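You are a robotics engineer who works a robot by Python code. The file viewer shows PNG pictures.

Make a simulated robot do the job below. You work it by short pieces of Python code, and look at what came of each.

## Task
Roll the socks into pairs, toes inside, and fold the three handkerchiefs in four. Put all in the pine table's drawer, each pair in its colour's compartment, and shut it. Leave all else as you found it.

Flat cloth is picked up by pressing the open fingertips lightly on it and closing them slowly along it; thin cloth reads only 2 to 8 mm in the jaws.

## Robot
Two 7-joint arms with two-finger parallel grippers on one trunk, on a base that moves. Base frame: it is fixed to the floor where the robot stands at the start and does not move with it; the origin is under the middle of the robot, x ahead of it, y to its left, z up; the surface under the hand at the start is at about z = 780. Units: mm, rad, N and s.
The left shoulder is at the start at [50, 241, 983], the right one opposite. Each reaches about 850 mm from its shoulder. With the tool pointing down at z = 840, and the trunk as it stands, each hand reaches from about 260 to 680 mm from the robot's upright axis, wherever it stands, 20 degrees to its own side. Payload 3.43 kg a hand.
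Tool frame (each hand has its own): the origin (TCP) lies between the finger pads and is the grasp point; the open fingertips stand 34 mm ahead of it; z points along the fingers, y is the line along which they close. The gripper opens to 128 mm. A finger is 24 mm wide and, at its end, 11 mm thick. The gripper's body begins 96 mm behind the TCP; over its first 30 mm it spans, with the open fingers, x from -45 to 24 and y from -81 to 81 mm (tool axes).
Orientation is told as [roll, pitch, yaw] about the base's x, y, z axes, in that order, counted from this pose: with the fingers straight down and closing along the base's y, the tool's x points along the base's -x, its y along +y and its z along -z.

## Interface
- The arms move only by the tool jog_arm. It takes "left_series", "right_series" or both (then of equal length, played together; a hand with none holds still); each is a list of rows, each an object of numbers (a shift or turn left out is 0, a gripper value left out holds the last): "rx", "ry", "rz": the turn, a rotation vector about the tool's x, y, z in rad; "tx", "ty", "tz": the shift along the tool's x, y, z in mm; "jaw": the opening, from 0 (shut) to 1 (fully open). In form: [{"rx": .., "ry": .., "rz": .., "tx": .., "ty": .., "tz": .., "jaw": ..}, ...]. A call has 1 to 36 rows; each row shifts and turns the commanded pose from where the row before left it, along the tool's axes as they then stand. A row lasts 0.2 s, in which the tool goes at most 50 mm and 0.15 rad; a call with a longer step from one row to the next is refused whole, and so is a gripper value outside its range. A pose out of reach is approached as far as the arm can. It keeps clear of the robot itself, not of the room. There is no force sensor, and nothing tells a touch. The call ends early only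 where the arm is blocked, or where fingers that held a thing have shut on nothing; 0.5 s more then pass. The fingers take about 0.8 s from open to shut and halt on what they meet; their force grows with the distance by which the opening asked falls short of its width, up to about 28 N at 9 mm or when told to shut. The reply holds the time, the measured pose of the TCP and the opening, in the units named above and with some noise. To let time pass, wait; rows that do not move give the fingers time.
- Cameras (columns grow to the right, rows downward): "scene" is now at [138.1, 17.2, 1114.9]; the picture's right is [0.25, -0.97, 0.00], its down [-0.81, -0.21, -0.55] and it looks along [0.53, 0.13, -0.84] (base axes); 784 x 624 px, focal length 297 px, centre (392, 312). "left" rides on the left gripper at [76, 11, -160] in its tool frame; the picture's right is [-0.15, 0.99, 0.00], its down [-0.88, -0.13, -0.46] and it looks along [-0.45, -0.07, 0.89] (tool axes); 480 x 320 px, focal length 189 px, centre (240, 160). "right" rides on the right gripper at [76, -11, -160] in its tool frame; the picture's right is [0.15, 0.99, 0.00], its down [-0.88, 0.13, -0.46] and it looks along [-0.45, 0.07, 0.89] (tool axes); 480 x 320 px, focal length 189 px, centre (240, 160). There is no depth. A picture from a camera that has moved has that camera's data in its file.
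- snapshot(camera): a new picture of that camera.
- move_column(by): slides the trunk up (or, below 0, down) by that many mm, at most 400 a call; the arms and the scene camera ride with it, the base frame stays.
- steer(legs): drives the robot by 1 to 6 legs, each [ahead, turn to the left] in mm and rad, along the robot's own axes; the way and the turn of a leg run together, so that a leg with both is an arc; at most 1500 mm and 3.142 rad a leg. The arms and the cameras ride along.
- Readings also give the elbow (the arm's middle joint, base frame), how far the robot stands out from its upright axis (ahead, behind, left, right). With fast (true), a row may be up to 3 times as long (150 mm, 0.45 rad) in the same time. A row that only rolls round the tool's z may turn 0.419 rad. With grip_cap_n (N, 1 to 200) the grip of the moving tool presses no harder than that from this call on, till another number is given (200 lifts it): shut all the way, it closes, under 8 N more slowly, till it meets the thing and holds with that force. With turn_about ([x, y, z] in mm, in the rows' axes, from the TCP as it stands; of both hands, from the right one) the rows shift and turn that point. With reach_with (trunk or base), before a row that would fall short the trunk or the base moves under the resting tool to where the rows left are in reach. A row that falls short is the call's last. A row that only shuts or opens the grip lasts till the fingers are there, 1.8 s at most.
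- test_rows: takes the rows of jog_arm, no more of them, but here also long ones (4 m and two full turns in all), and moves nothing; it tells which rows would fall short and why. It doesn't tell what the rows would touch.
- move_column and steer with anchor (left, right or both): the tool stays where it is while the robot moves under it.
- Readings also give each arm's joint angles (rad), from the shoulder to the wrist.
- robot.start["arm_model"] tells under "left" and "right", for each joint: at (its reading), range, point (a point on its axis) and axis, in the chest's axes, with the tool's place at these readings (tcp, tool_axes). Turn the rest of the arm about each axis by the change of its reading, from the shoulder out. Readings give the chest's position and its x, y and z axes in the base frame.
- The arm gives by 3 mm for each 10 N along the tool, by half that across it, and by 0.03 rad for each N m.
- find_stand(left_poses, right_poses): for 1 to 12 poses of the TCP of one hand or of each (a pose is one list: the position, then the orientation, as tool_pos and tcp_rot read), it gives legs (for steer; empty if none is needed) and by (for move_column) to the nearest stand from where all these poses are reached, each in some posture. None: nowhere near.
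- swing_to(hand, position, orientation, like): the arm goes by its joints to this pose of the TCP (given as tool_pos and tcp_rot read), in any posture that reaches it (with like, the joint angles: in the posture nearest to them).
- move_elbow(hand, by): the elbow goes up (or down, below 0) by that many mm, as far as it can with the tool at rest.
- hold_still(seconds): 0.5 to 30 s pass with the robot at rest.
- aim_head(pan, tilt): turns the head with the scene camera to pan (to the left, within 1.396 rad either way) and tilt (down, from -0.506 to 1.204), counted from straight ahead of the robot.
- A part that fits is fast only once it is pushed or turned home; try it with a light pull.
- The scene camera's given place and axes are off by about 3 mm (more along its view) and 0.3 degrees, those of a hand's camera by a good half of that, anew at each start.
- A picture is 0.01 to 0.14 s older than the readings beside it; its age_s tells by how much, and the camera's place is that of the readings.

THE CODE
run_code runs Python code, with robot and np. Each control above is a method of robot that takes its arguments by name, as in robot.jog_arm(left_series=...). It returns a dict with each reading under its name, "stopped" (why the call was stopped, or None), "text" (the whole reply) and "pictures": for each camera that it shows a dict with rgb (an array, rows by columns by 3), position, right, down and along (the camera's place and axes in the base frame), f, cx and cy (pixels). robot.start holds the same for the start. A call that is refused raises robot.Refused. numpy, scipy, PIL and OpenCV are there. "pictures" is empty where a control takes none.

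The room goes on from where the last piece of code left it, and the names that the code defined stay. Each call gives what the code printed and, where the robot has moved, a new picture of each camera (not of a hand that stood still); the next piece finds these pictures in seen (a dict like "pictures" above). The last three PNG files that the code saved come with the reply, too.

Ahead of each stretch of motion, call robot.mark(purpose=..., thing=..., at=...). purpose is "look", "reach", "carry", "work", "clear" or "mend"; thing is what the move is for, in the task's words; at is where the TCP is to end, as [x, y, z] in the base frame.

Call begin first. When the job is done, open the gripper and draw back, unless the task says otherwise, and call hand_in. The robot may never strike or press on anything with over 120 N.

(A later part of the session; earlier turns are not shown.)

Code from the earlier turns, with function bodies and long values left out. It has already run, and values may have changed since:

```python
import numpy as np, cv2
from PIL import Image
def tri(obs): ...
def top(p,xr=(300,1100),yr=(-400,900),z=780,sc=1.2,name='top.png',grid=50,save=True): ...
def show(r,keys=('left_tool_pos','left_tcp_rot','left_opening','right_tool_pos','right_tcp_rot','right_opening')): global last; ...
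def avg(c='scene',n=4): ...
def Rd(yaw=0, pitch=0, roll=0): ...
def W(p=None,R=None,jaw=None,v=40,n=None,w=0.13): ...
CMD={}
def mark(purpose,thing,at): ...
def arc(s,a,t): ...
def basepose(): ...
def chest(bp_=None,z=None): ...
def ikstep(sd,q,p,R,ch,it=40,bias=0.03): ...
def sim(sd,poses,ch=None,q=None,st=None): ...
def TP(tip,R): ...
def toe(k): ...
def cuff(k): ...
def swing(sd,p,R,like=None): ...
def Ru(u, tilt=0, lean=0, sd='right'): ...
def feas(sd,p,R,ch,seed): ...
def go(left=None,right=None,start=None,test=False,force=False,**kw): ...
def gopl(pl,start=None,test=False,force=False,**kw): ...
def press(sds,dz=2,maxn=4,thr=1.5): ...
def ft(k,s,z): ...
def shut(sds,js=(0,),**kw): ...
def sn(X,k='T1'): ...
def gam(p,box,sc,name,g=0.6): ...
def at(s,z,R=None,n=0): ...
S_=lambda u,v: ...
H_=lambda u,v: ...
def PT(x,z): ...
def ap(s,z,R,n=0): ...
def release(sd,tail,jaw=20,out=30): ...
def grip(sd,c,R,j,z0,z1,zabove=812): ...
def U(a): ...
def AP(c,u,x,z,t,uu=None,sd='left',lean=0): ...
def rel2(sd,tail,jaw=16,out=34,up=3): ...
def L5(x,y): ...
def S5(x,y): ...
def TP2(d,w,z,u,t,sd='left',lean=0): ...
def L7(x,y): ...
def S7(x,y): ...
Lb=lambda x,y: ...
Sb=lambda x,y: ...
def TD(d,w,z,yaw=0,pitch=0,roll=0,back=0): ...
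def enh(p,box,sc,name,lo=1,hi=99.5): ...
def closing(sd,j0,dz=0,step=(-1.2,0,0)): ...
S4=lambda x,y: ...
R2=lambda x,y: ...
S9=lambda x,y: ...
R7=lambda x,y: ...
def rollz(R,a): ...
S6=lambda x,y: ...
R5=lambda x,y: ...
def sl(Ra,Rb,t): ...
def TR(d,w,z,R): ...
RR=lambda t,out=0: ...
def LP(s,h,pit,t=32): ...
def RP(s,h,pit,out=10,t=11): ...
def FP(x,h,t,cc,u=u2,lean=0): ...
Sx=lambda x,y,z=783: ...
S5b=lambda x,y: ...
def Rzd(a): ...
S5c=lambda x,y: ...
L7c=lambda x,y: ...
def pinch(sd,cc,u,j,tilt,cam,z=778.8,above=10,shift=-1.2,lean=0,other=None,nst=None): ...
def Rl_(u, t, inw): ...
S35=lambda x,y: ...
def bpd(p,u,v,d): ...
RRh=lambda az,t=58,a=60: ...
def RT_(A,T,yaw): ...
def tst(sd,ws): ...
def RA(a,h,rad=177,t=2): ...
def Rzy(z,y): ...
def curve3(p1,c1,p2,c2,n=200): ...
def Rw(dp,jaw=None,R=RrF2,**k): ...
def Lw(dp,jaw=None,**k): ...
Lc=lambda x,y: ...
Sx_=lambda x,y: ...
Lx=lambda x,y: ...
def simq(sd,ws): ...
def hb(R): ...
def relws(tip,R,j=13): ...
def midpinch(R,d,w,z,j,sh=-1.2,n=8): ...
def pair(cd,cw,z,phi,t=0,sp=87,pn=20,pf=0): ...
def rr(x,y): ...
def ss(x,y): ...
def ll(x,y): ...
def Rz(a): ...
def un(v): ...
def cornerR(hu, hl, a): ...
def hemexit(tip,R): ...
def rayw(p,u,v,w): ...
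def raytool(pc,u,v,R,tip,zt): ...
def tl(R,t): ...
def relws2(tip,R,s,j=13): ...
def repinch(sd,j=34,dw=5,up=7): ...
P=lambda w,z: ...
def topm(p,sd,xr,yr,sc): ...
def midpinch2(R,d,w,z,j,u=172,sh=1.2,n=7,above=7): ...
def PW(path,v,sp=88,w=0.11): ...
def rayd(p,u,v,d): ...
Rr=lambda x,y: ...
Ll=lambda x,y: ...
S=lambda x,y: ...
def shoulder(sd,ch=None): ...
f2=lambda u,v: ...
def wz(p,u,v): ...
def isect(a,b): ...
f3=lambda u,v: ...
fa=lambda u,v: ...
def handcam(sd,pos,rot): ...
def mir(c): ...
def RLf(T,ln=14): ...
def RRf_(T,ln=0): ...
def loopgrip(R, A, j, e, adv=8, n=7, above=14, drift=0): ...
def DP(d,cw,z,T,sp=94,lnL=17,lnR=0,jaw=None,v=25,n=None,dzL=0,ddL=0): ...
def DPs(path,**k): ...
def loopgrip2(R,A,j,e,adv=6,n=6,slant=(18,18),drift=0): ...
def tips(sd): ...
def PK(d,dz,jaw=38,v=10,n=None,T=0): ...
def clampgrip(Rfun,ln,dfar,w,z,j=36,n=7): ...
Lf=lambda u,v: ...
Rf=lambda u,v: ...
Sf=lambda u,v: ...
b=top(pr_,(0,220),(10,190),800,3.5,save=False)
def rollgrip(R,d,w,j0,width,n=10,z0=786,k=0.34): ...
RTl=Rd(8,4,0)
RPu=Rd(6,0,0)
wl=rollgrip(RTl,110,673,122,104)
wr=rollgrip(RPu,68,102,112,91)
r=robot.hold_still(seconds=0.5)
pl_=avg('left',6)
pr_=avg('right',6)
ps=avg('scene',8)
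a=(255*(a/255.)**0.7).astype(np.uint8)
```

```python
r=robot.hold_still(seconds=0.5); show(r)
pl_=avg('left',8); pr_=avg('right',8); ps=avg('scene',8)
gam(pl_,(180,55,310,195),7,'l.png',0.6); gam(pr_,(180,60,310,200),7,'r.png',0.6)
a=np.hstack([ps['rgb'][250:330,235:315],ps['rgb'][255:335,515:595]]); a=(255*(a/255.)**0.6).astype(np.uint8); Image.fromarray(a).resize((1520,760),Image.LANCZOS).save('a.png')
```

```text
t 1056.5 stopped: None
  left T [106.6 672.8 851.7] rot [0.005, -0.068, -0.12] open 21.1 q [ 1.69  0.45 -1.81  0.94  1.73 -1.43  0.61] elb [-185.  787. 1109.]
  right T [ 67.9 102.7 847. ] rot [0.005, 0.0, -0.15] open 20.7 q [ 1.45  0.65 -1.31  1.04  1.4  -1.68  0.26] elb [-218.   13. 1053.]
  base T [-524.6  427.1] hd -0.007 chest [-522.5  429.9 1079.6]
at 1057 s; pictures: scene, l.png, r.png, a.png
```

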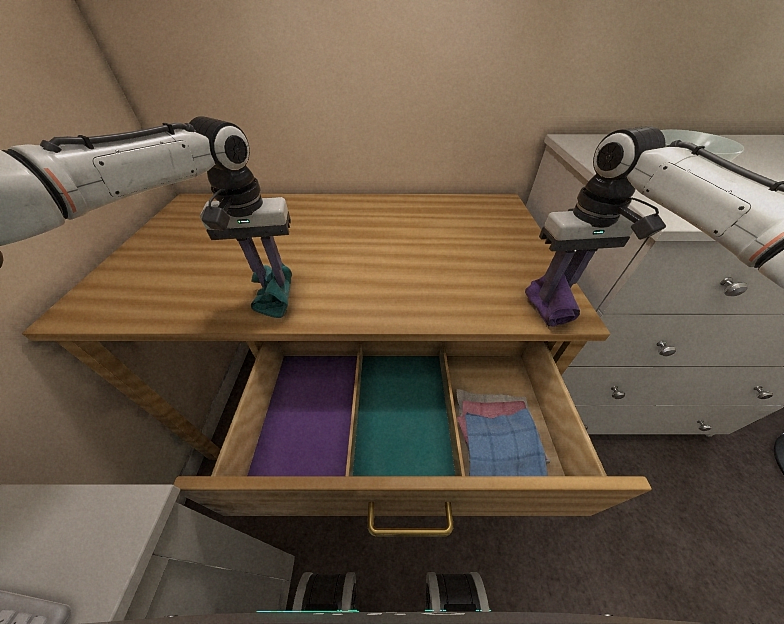

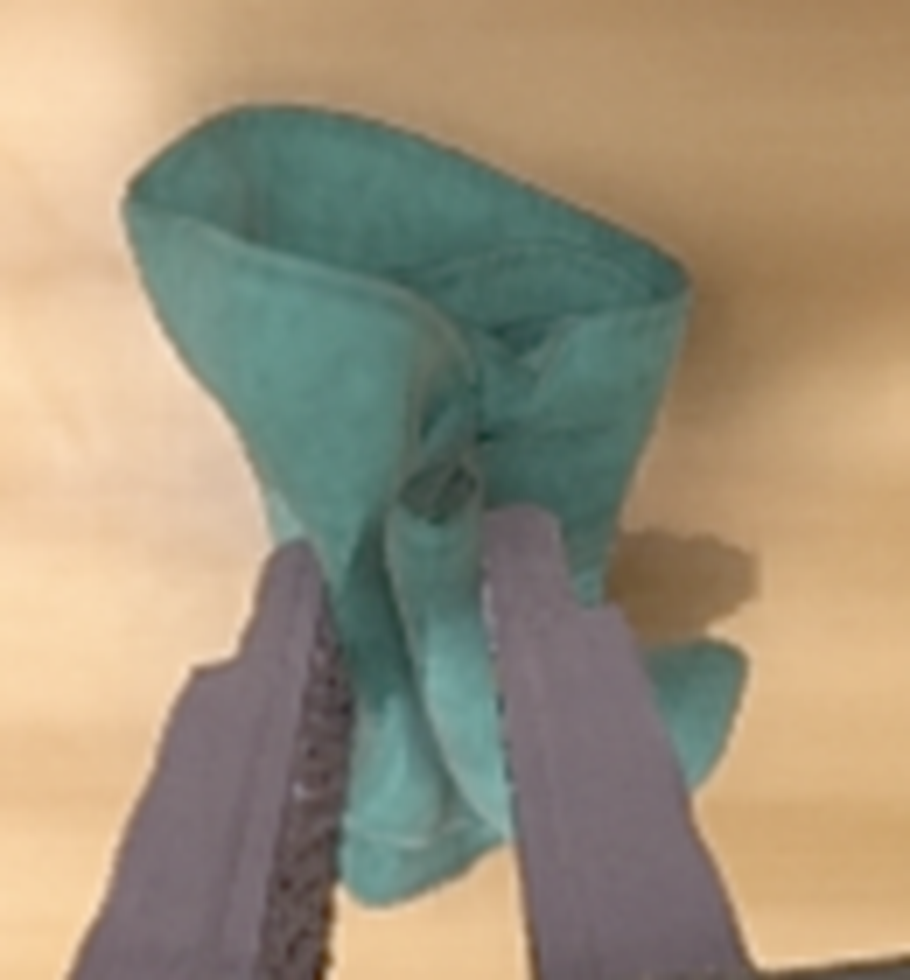

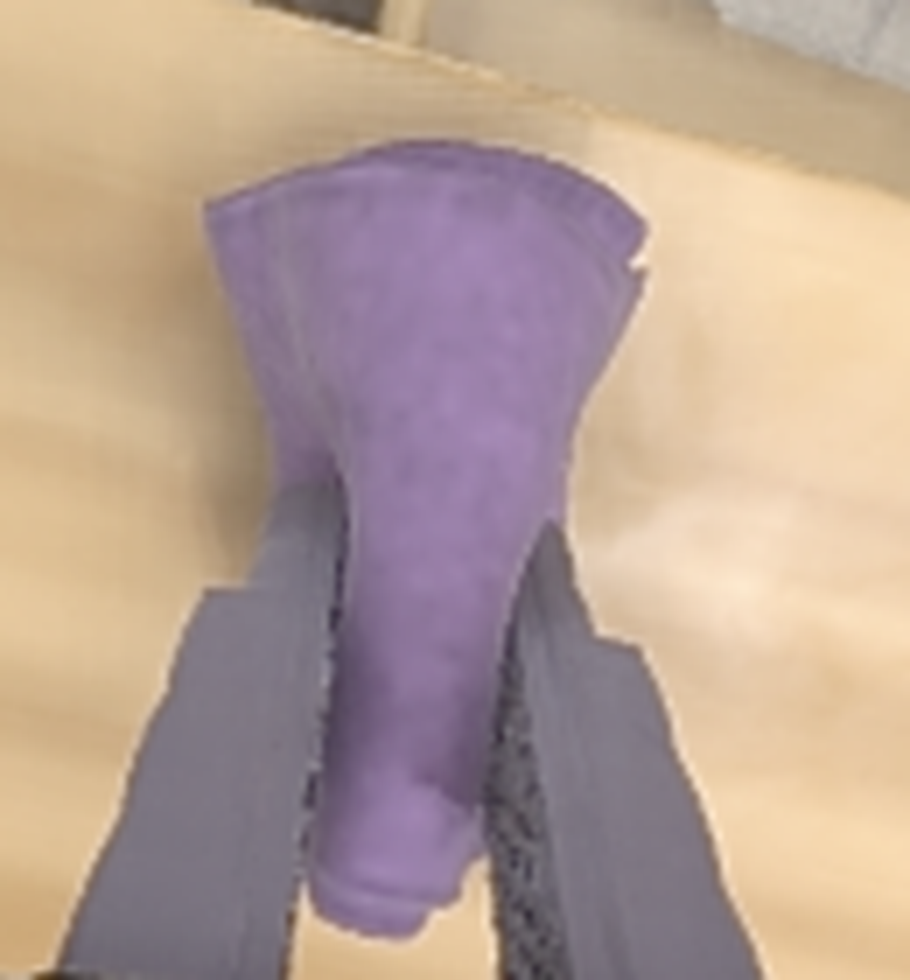

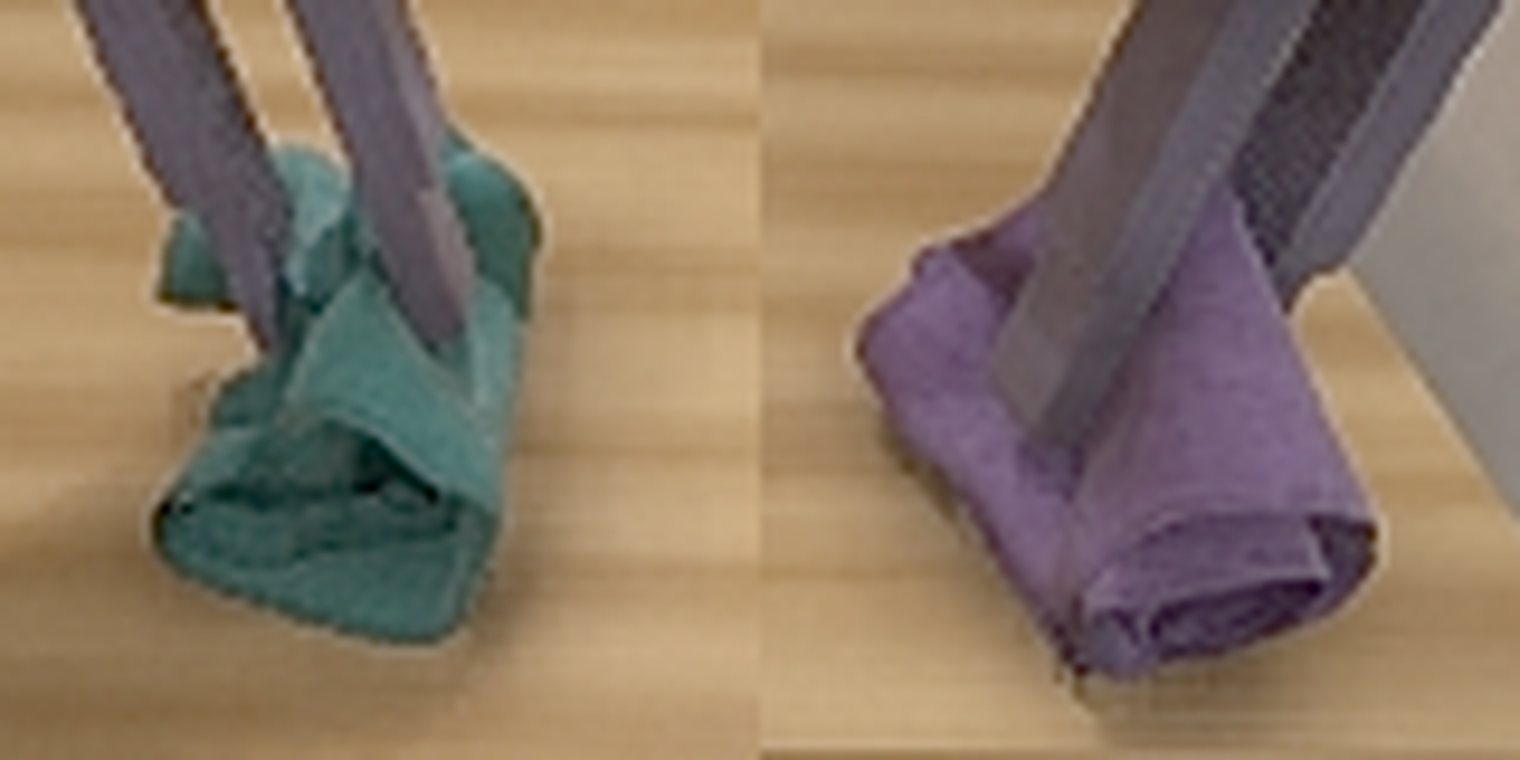

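```python
mark('carry','teal socks',[-110,405,660])
r=go(left=[W(CMD['left'][0]+[0,0,26],CMD['left'][1],v=7)],right=[W(CMD['right'][0]+[0,0,26],CMD['right'][1],v=7)],start=dict(CMD))
pl_=avg('left',8); pr_=avg('right',8); ps=avg('scene',8)
gam(pl_,(180,55,310,195),7,'l.png',0.6); gam(pr_,(180,60,310,200),7,'r.png',0.6)
a=np.hstack([ps['rgb'][245:325,230:310],ps['rgb'][250:330,517:597]]); a=(255*(a/255.)**0.6).astype(np.uint8); Image.fromarray(a).resize((1520,760),Image.LANCZOS).save('a.png')
```

```text
4 rows: every row is in reach
left err [-1.2  0.4  0.5] 0.006
right err [-0.1  0.7  0.1] 0.006
t 1057.7 stopped: None
  left T [106.4 673.1 877.8] rot [0.005, -0.068, -0.119] open 20.9 q [ 1.73  0.45 -1.79  0.93  1.73 -1.48  0.61] elb [-186.  787. 1120.]
  right T [ 67.9 102.7 873. ] rot [0.005, 0.0, -0.148] open 19.7 q [ 1.49  0.65 -1.29  1.04  1.4  -1.73  0.26] elb [-216.   15. 1064.]
  base T [-524.6  427.1] hd -0.007 chest [-522.4  429.9 1079.6]
at 1058 s; pictures: scene, right, left, l.png, r.png, a.png
```

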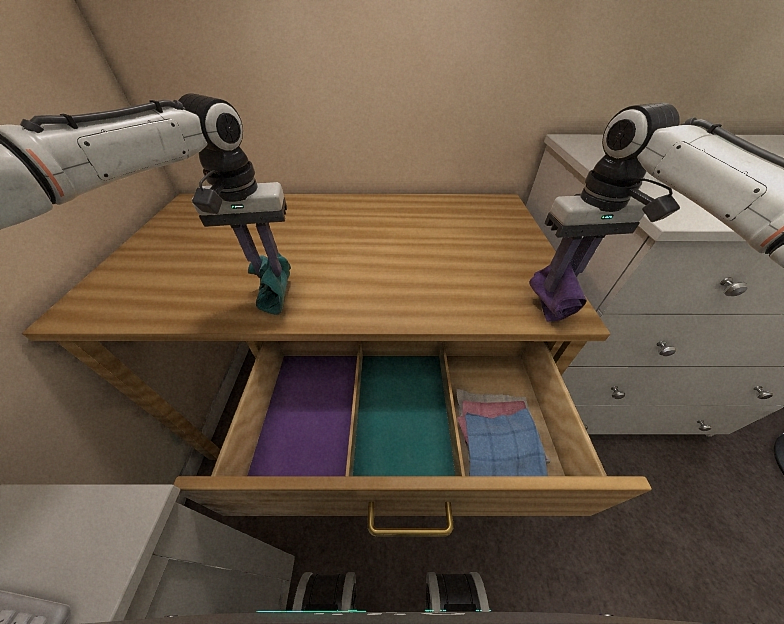

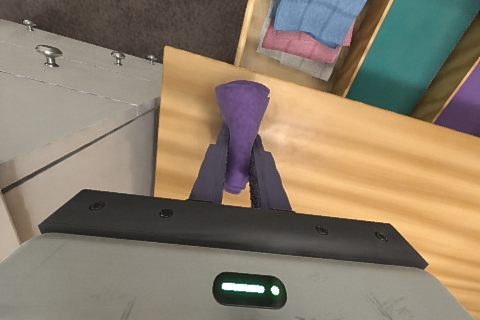

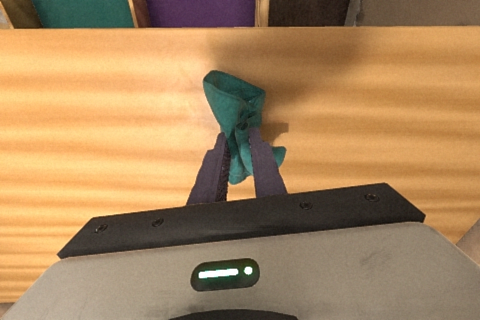

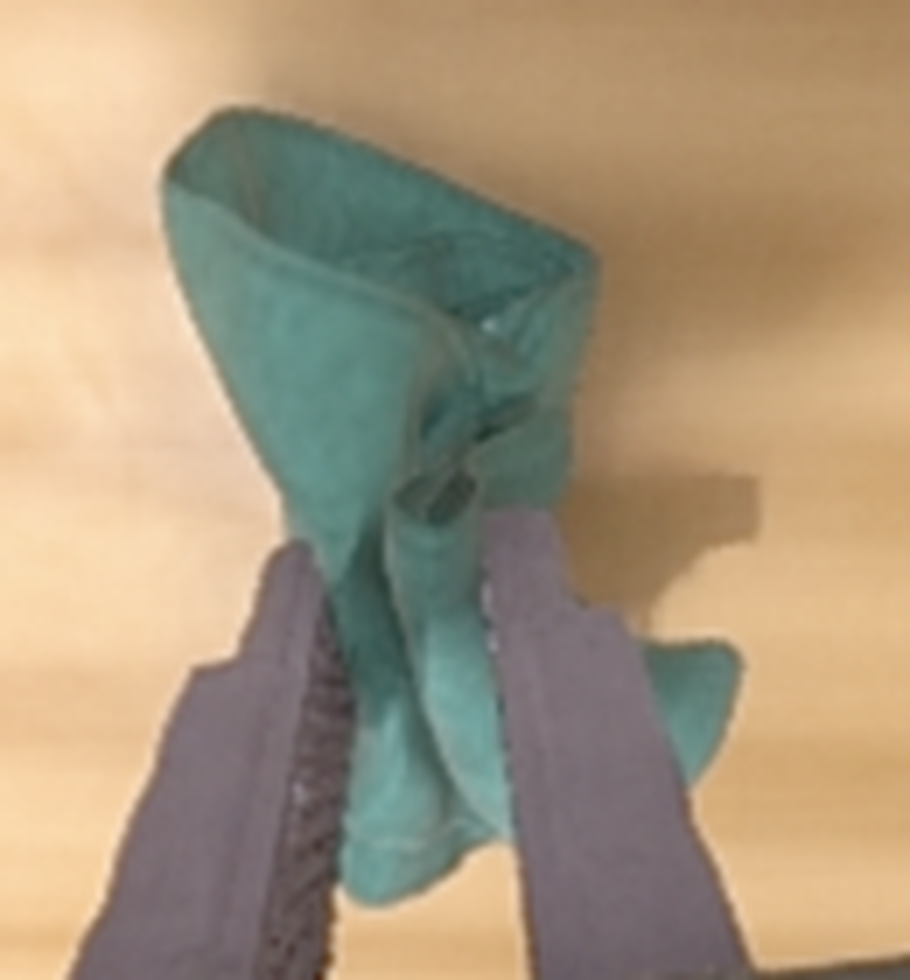

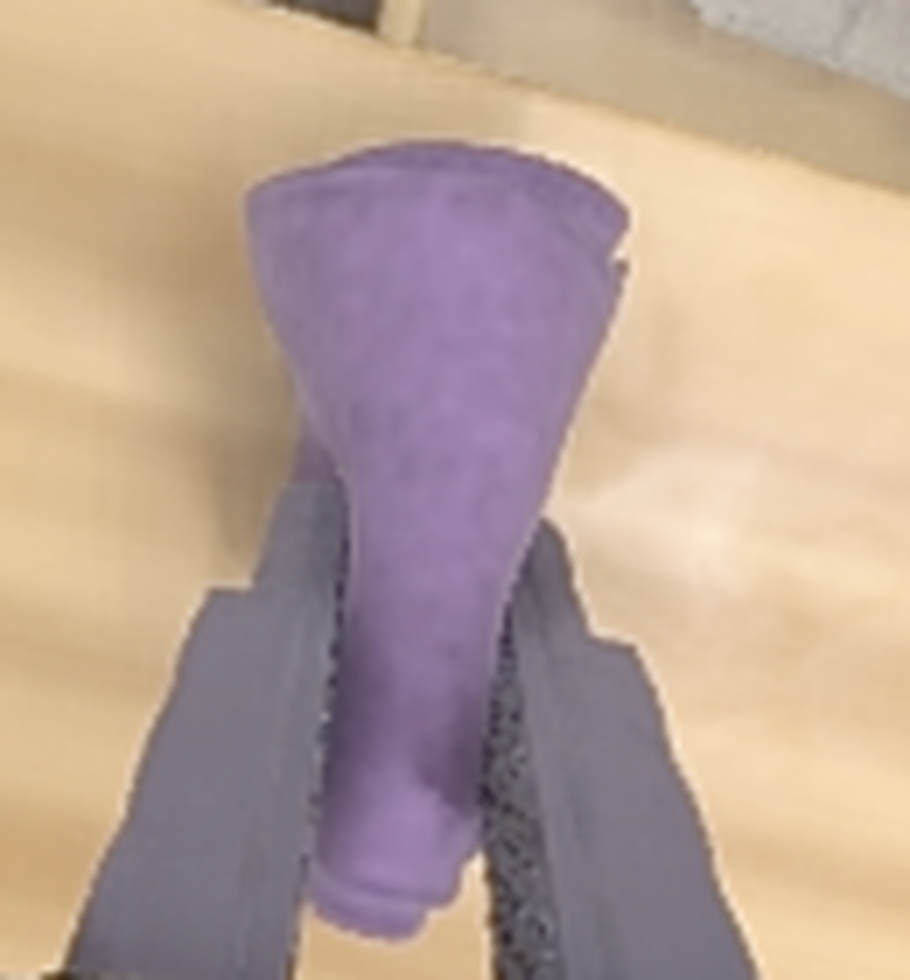

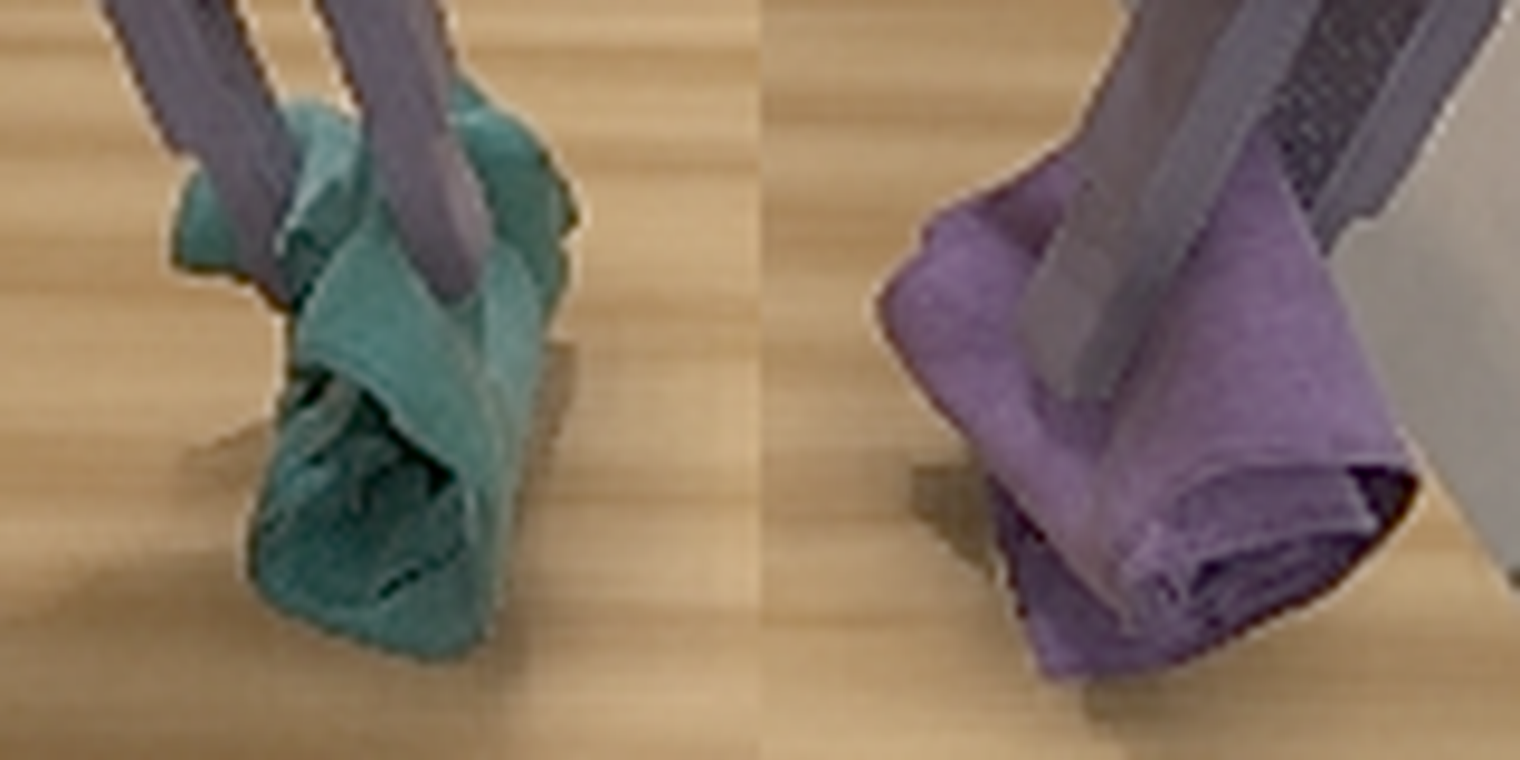

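```python
Rt=Rd(4,0,0)
wl=[W(*TR(85,660,878,RTl),v=20),W(*TR(-30,540,885,Rt),v=32),W(*TR(-105,425,830,Rt),v=32),W(*TR(-112,407,730,Rt),v=30),W(*TR(-112,407,655,Rt),v=22),W(*TR(-112,407,628,Rt),v=9)]
pR=TR(50,108,885,RPu)
wr=[W(*TR(64,103,875,RPu),v=20),W(*pR,v=32)]+[W(*pR) for i in range(4)]
r=go(left=wl,right=wr,start=dict(CMD))
pl_=avg('left',8); pr_=avg('right',8); ps=avg('scene',8)
gam(pl_,(150,40,340,200),6,'l.png',0.6); gam(pr_,(180,60,310,200),7,'r.png',0.6)
a=np.hstack([ps['rgb'][370:460,360:450],ps['rgb'][240:330,520:610]]); a=(255*(a/255.)**0.6).astype(np.uint8); Image.fromarray(a).resize((1520,760),Image.LANCZOS).save('a.png')
```

```text
25 rows: every row is in reach
left err [-1.2  0.4 -0.4] 0.005
right err [ 0.4  0.7 -0.2] 0.006
t 1063.2 stopped: None
  left T [-113.2  407.4  661.6] rot [0.003, 0.004, -0.185] open 20.9 q [ 1.45  0.07 -2.    1.47  1.49 -1.13  1.52] elb [-164.  673. 1028.]
  right T [ 50.4 108.7 918.8] rot [0.005, 0.0, -0.148] open 19.7 q [ 1.56  0.68 -1.25  1.13  1.43 -1.84  0.32] elb [-221.    6. 1076.]
  base T [-524.6  427.1] hd -0.007 chest [-522.4  429.9 1073.1]
at 1063 s; pictures: scene, right, left, l.png, r.png, a.png
```

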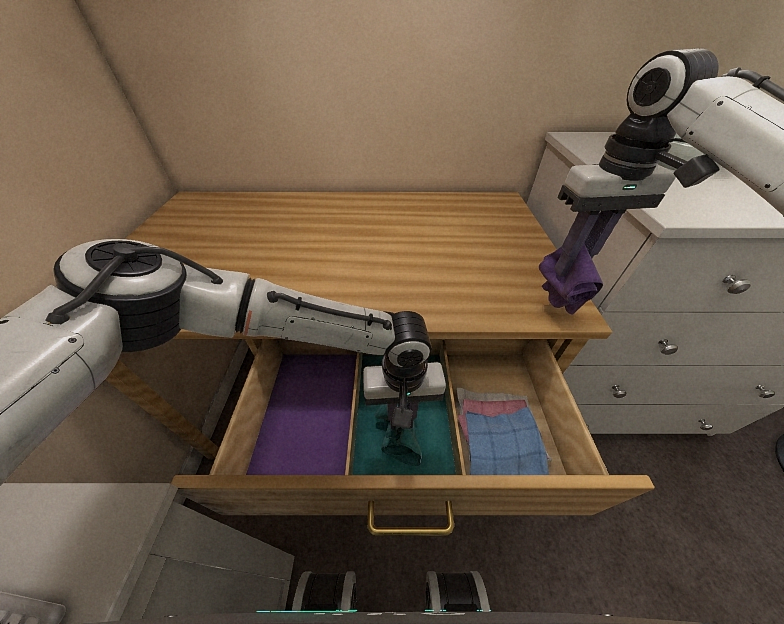

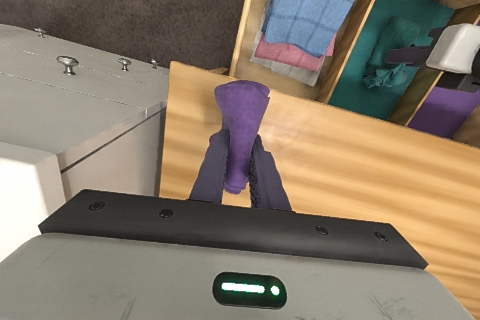

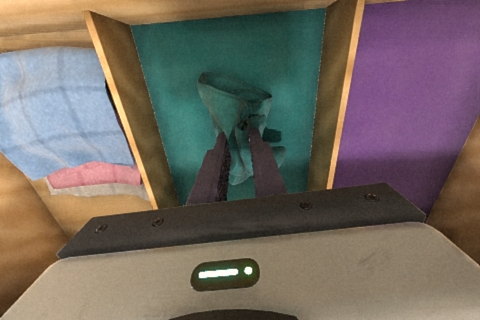

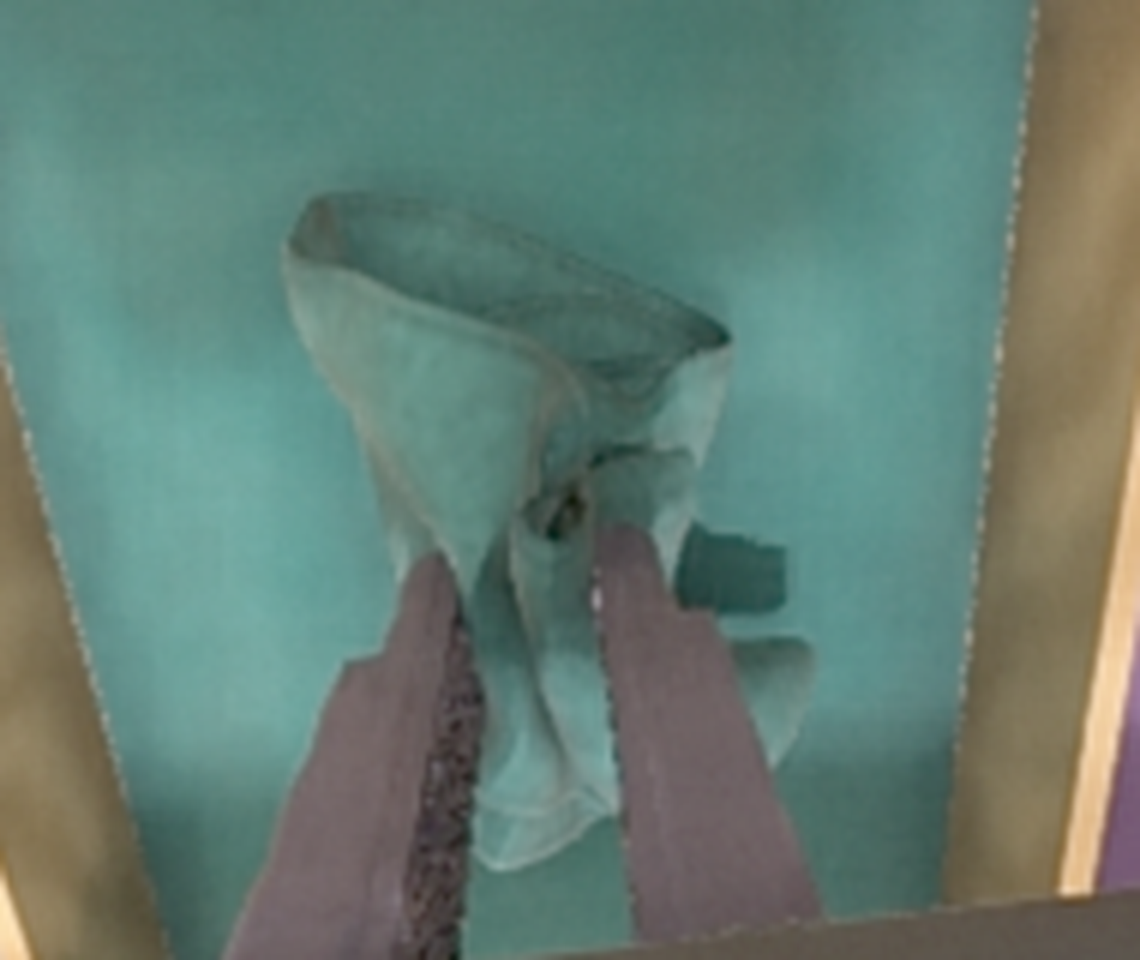

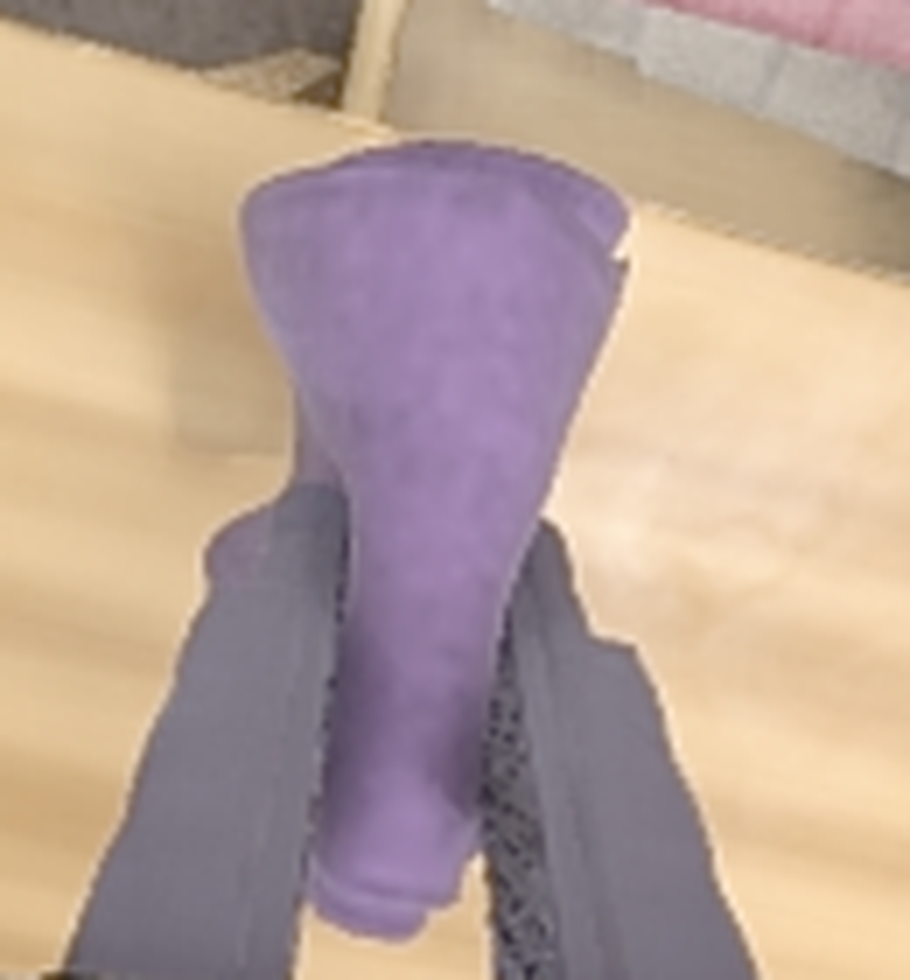

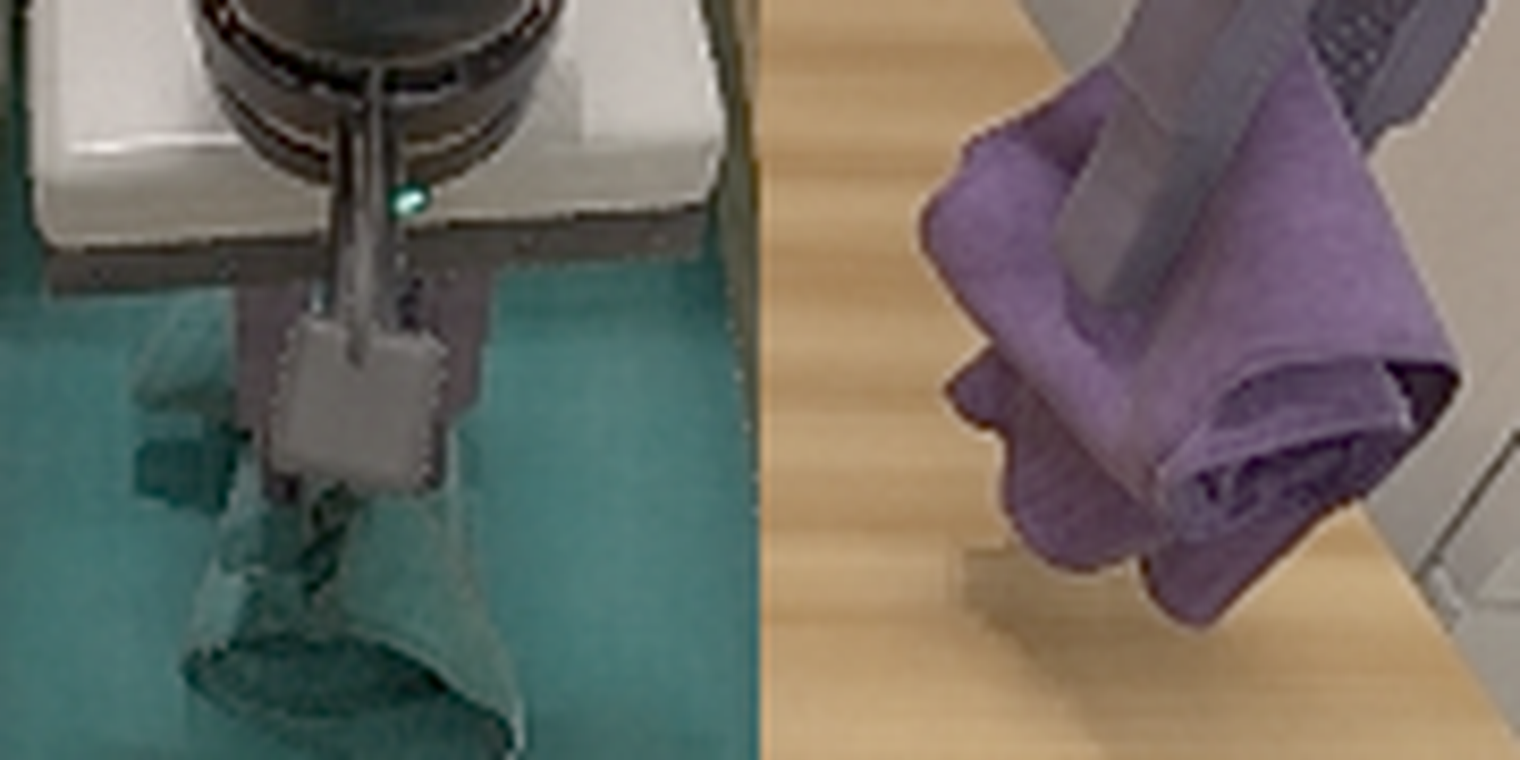

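```python
wl=[W(*TR(-112,407+dw,z,Rt),jaw=j,n=1) for dw,z,j in ((0,622,28),(1,617,42),(3,612,58),(6,607,74),(9,603,90),(11,601,104),(12,602,116),(12,612,122))]
wl+=[W(*TR(-112,419,660,Rt),jaw=122,v=25),W(*TR(-125,425,715,Rt),jaw=122,v=30)]
mark('clear','teal socks',wl[-1]['p'])
r=go(left=wl,start=dict(CMD))
pl_=avg('left',10); pr_=avg('right',10); ps=avg('scene',10)
enh(pl_,(170,60,310,190),7,'l.png'); enh(pr_,(340,0,440,110),8,'r.png'); enh(ps,(360,385,450,480),9,'a.png')
```

```text
12 rows: every row is in reach
left err [-1.6  0.4  0. ] 0.006
t 1066.2 stopped: None
  left T [-126.6  425.4  749. ] rot [0.002, 0.005, -0.185] open 122.4 q [ 1.63  0.18 -1.92  1.7   1.59 -1.23  1.58] elb [-163.  706. 1085.]
  right T [ 50.5 108.7 918.9] rot [0.005, 0.0, -0.148] open 19.7 q [ 1.56  0.68 -1.25  1.13  1.43 -1.84  0.32] elb [-221.    6. 1077.]
  base T [-524.6  427.1] hd -0.007 chest [-522.3  429.8 1074.5]
at 1066 s; pictures: scene, left, l.png, r.png, a.png
```

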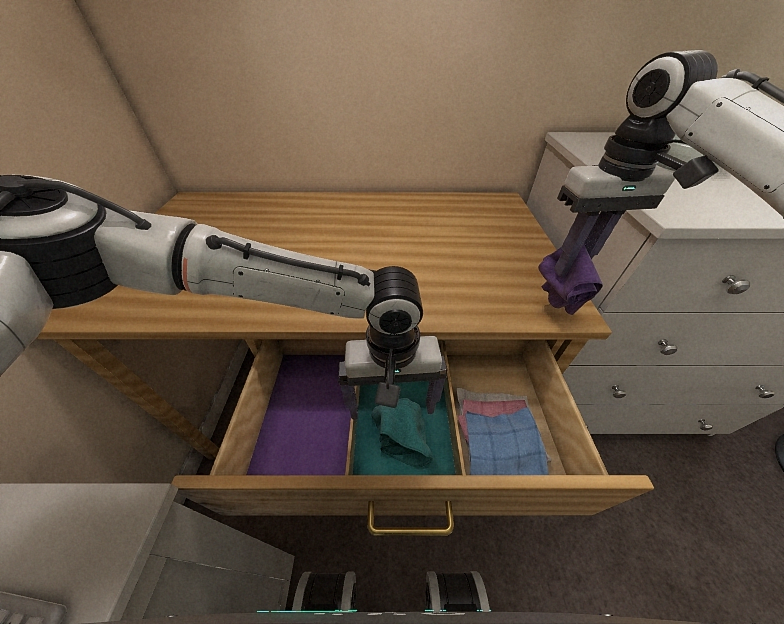

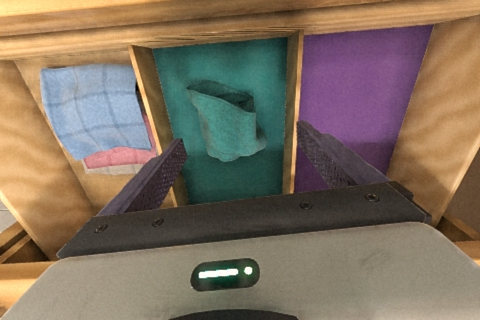

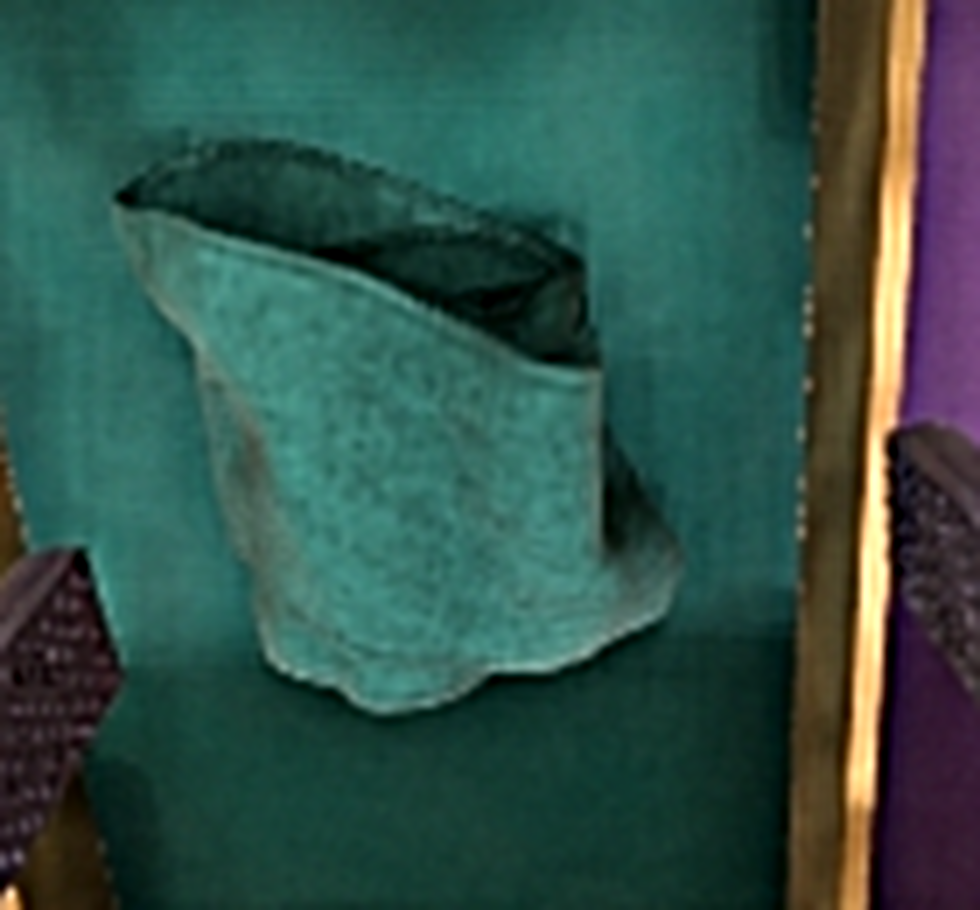

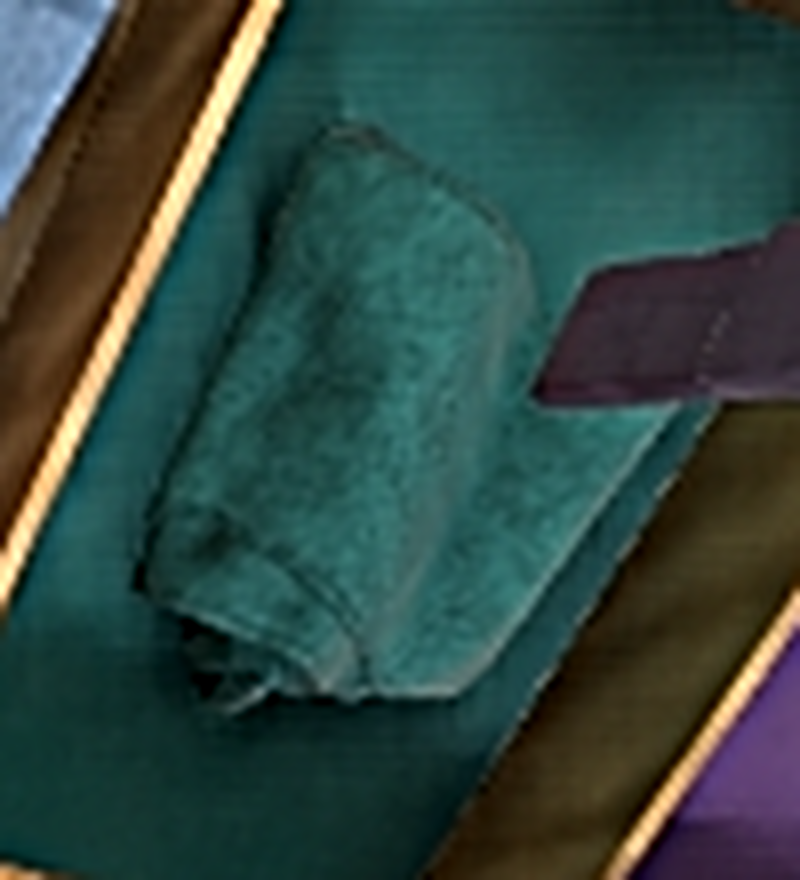

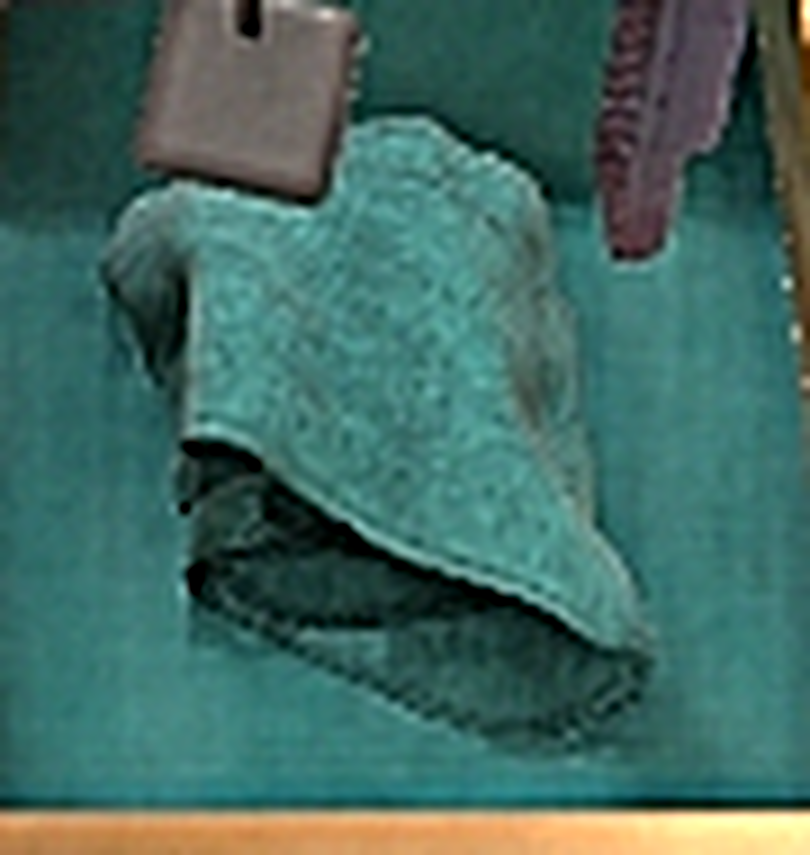

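```python
Sf=lambda u,v:(520+(u-760+0.5)/7.6-0.5,240+(v+0.5)/8.44-0.5)
print('tail far',tri([(ps,*Sf(955,385)),(pr_,180+215/7,60+560/7)]),[rayd(ps,*Sf(1200,625),d).round() for d in(-5,5)])
Rp=RRf_(0,7); RRc=CMD['right'][1]
wr=[W(*TR(-20,170,888,sl(RRc,Rp,0.2)),v=28),W(*TR(-95,330,885,sl(RRc,Rp,0.55)),v=32),W(*TR(-150,520,850,sl(RRc,Rp,0.9)),v=34),W(*TR(-172,604,780,Rp),v=30),W(*TR(-175,608,700,Rp),v=22)]
Rw=Rd(0,12,0)
wl=[W(*TR(-120,500,830,Rt),jaw=100,v=45),W(*TR(-60,680,890,Rd(0,6,0)),jaw=80,v=45),W(*TR(-10,790,900,Rw),jaw=80,v=40),W(*TR(-10,800,900,Rw),jaw=80),W(*TR(-10,800,900,Rw),jaw=80)]
print(simq('right',wr),simq('left',wl))
a=go(left=wl,right=wr,start=dict(CMD),test=True); print(a['text'][:300])
if 'short' not in a['text']:
    mark('carry','purple socks',[-100,608,656])
    r=go(left=wl,right=wr,start=dict(CMD))
    pr_=avg('right',8); ps=avg('scene',8); pl_=avg('left',6)
    gam(pr_,(170,60,320,200),7,'r.png',0.6); gam(ps,(230,370,370,490),8,'a.png',0.6); gam(pl_,(0,0,200,140),6,'l.png',0.6)
```

```text
tail far (array([105.30593752,  83.70166345, 796.77721523]), [array([6.5, 4.8]), array([5.3, 8.7])]) [array([ -5.,  95., 838.]), array([  5.,  86., 828.])]
[ 1.337157   -0.23015942 -1.68386788  1.35694971  1.35584659 -1.34449964
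  0.03422275] [ 1.93974426  1.13232928 -1.76577961  1.69347174  1.63074002 -1.51324305
  0.55943617]
24 rows: every row is in reach
every row is in reach
24 rows: every row is in reach
left err [-0.2 -0.2  0.7] 0.009
right err [0.8 2.  0.3] 0.004
t 1071.4 stopped: None
  left T [-17.3 799.8 934. ] rot [0.0, -0.201, -0.26] open 80.4 q [ 1.97  1.12 -1.8   1.68  1.65 -1.51  0.55] elb [-328.  940. 1129.]
  right T [-174.2  605.8  734. ] rot [0.002, -0.126, 1.314] open 19.6 q [ 1.28 -0.23 -1.62  1.35  1.3  -1.4   0.02] elb [-188.  277.  988.]
  base T [-524.6  427.1] hd -0.007 chest [-522.4  429.9 1073.5]
at 1073 s; pictures: scene, right, left, r.png, a.png, l.png
```

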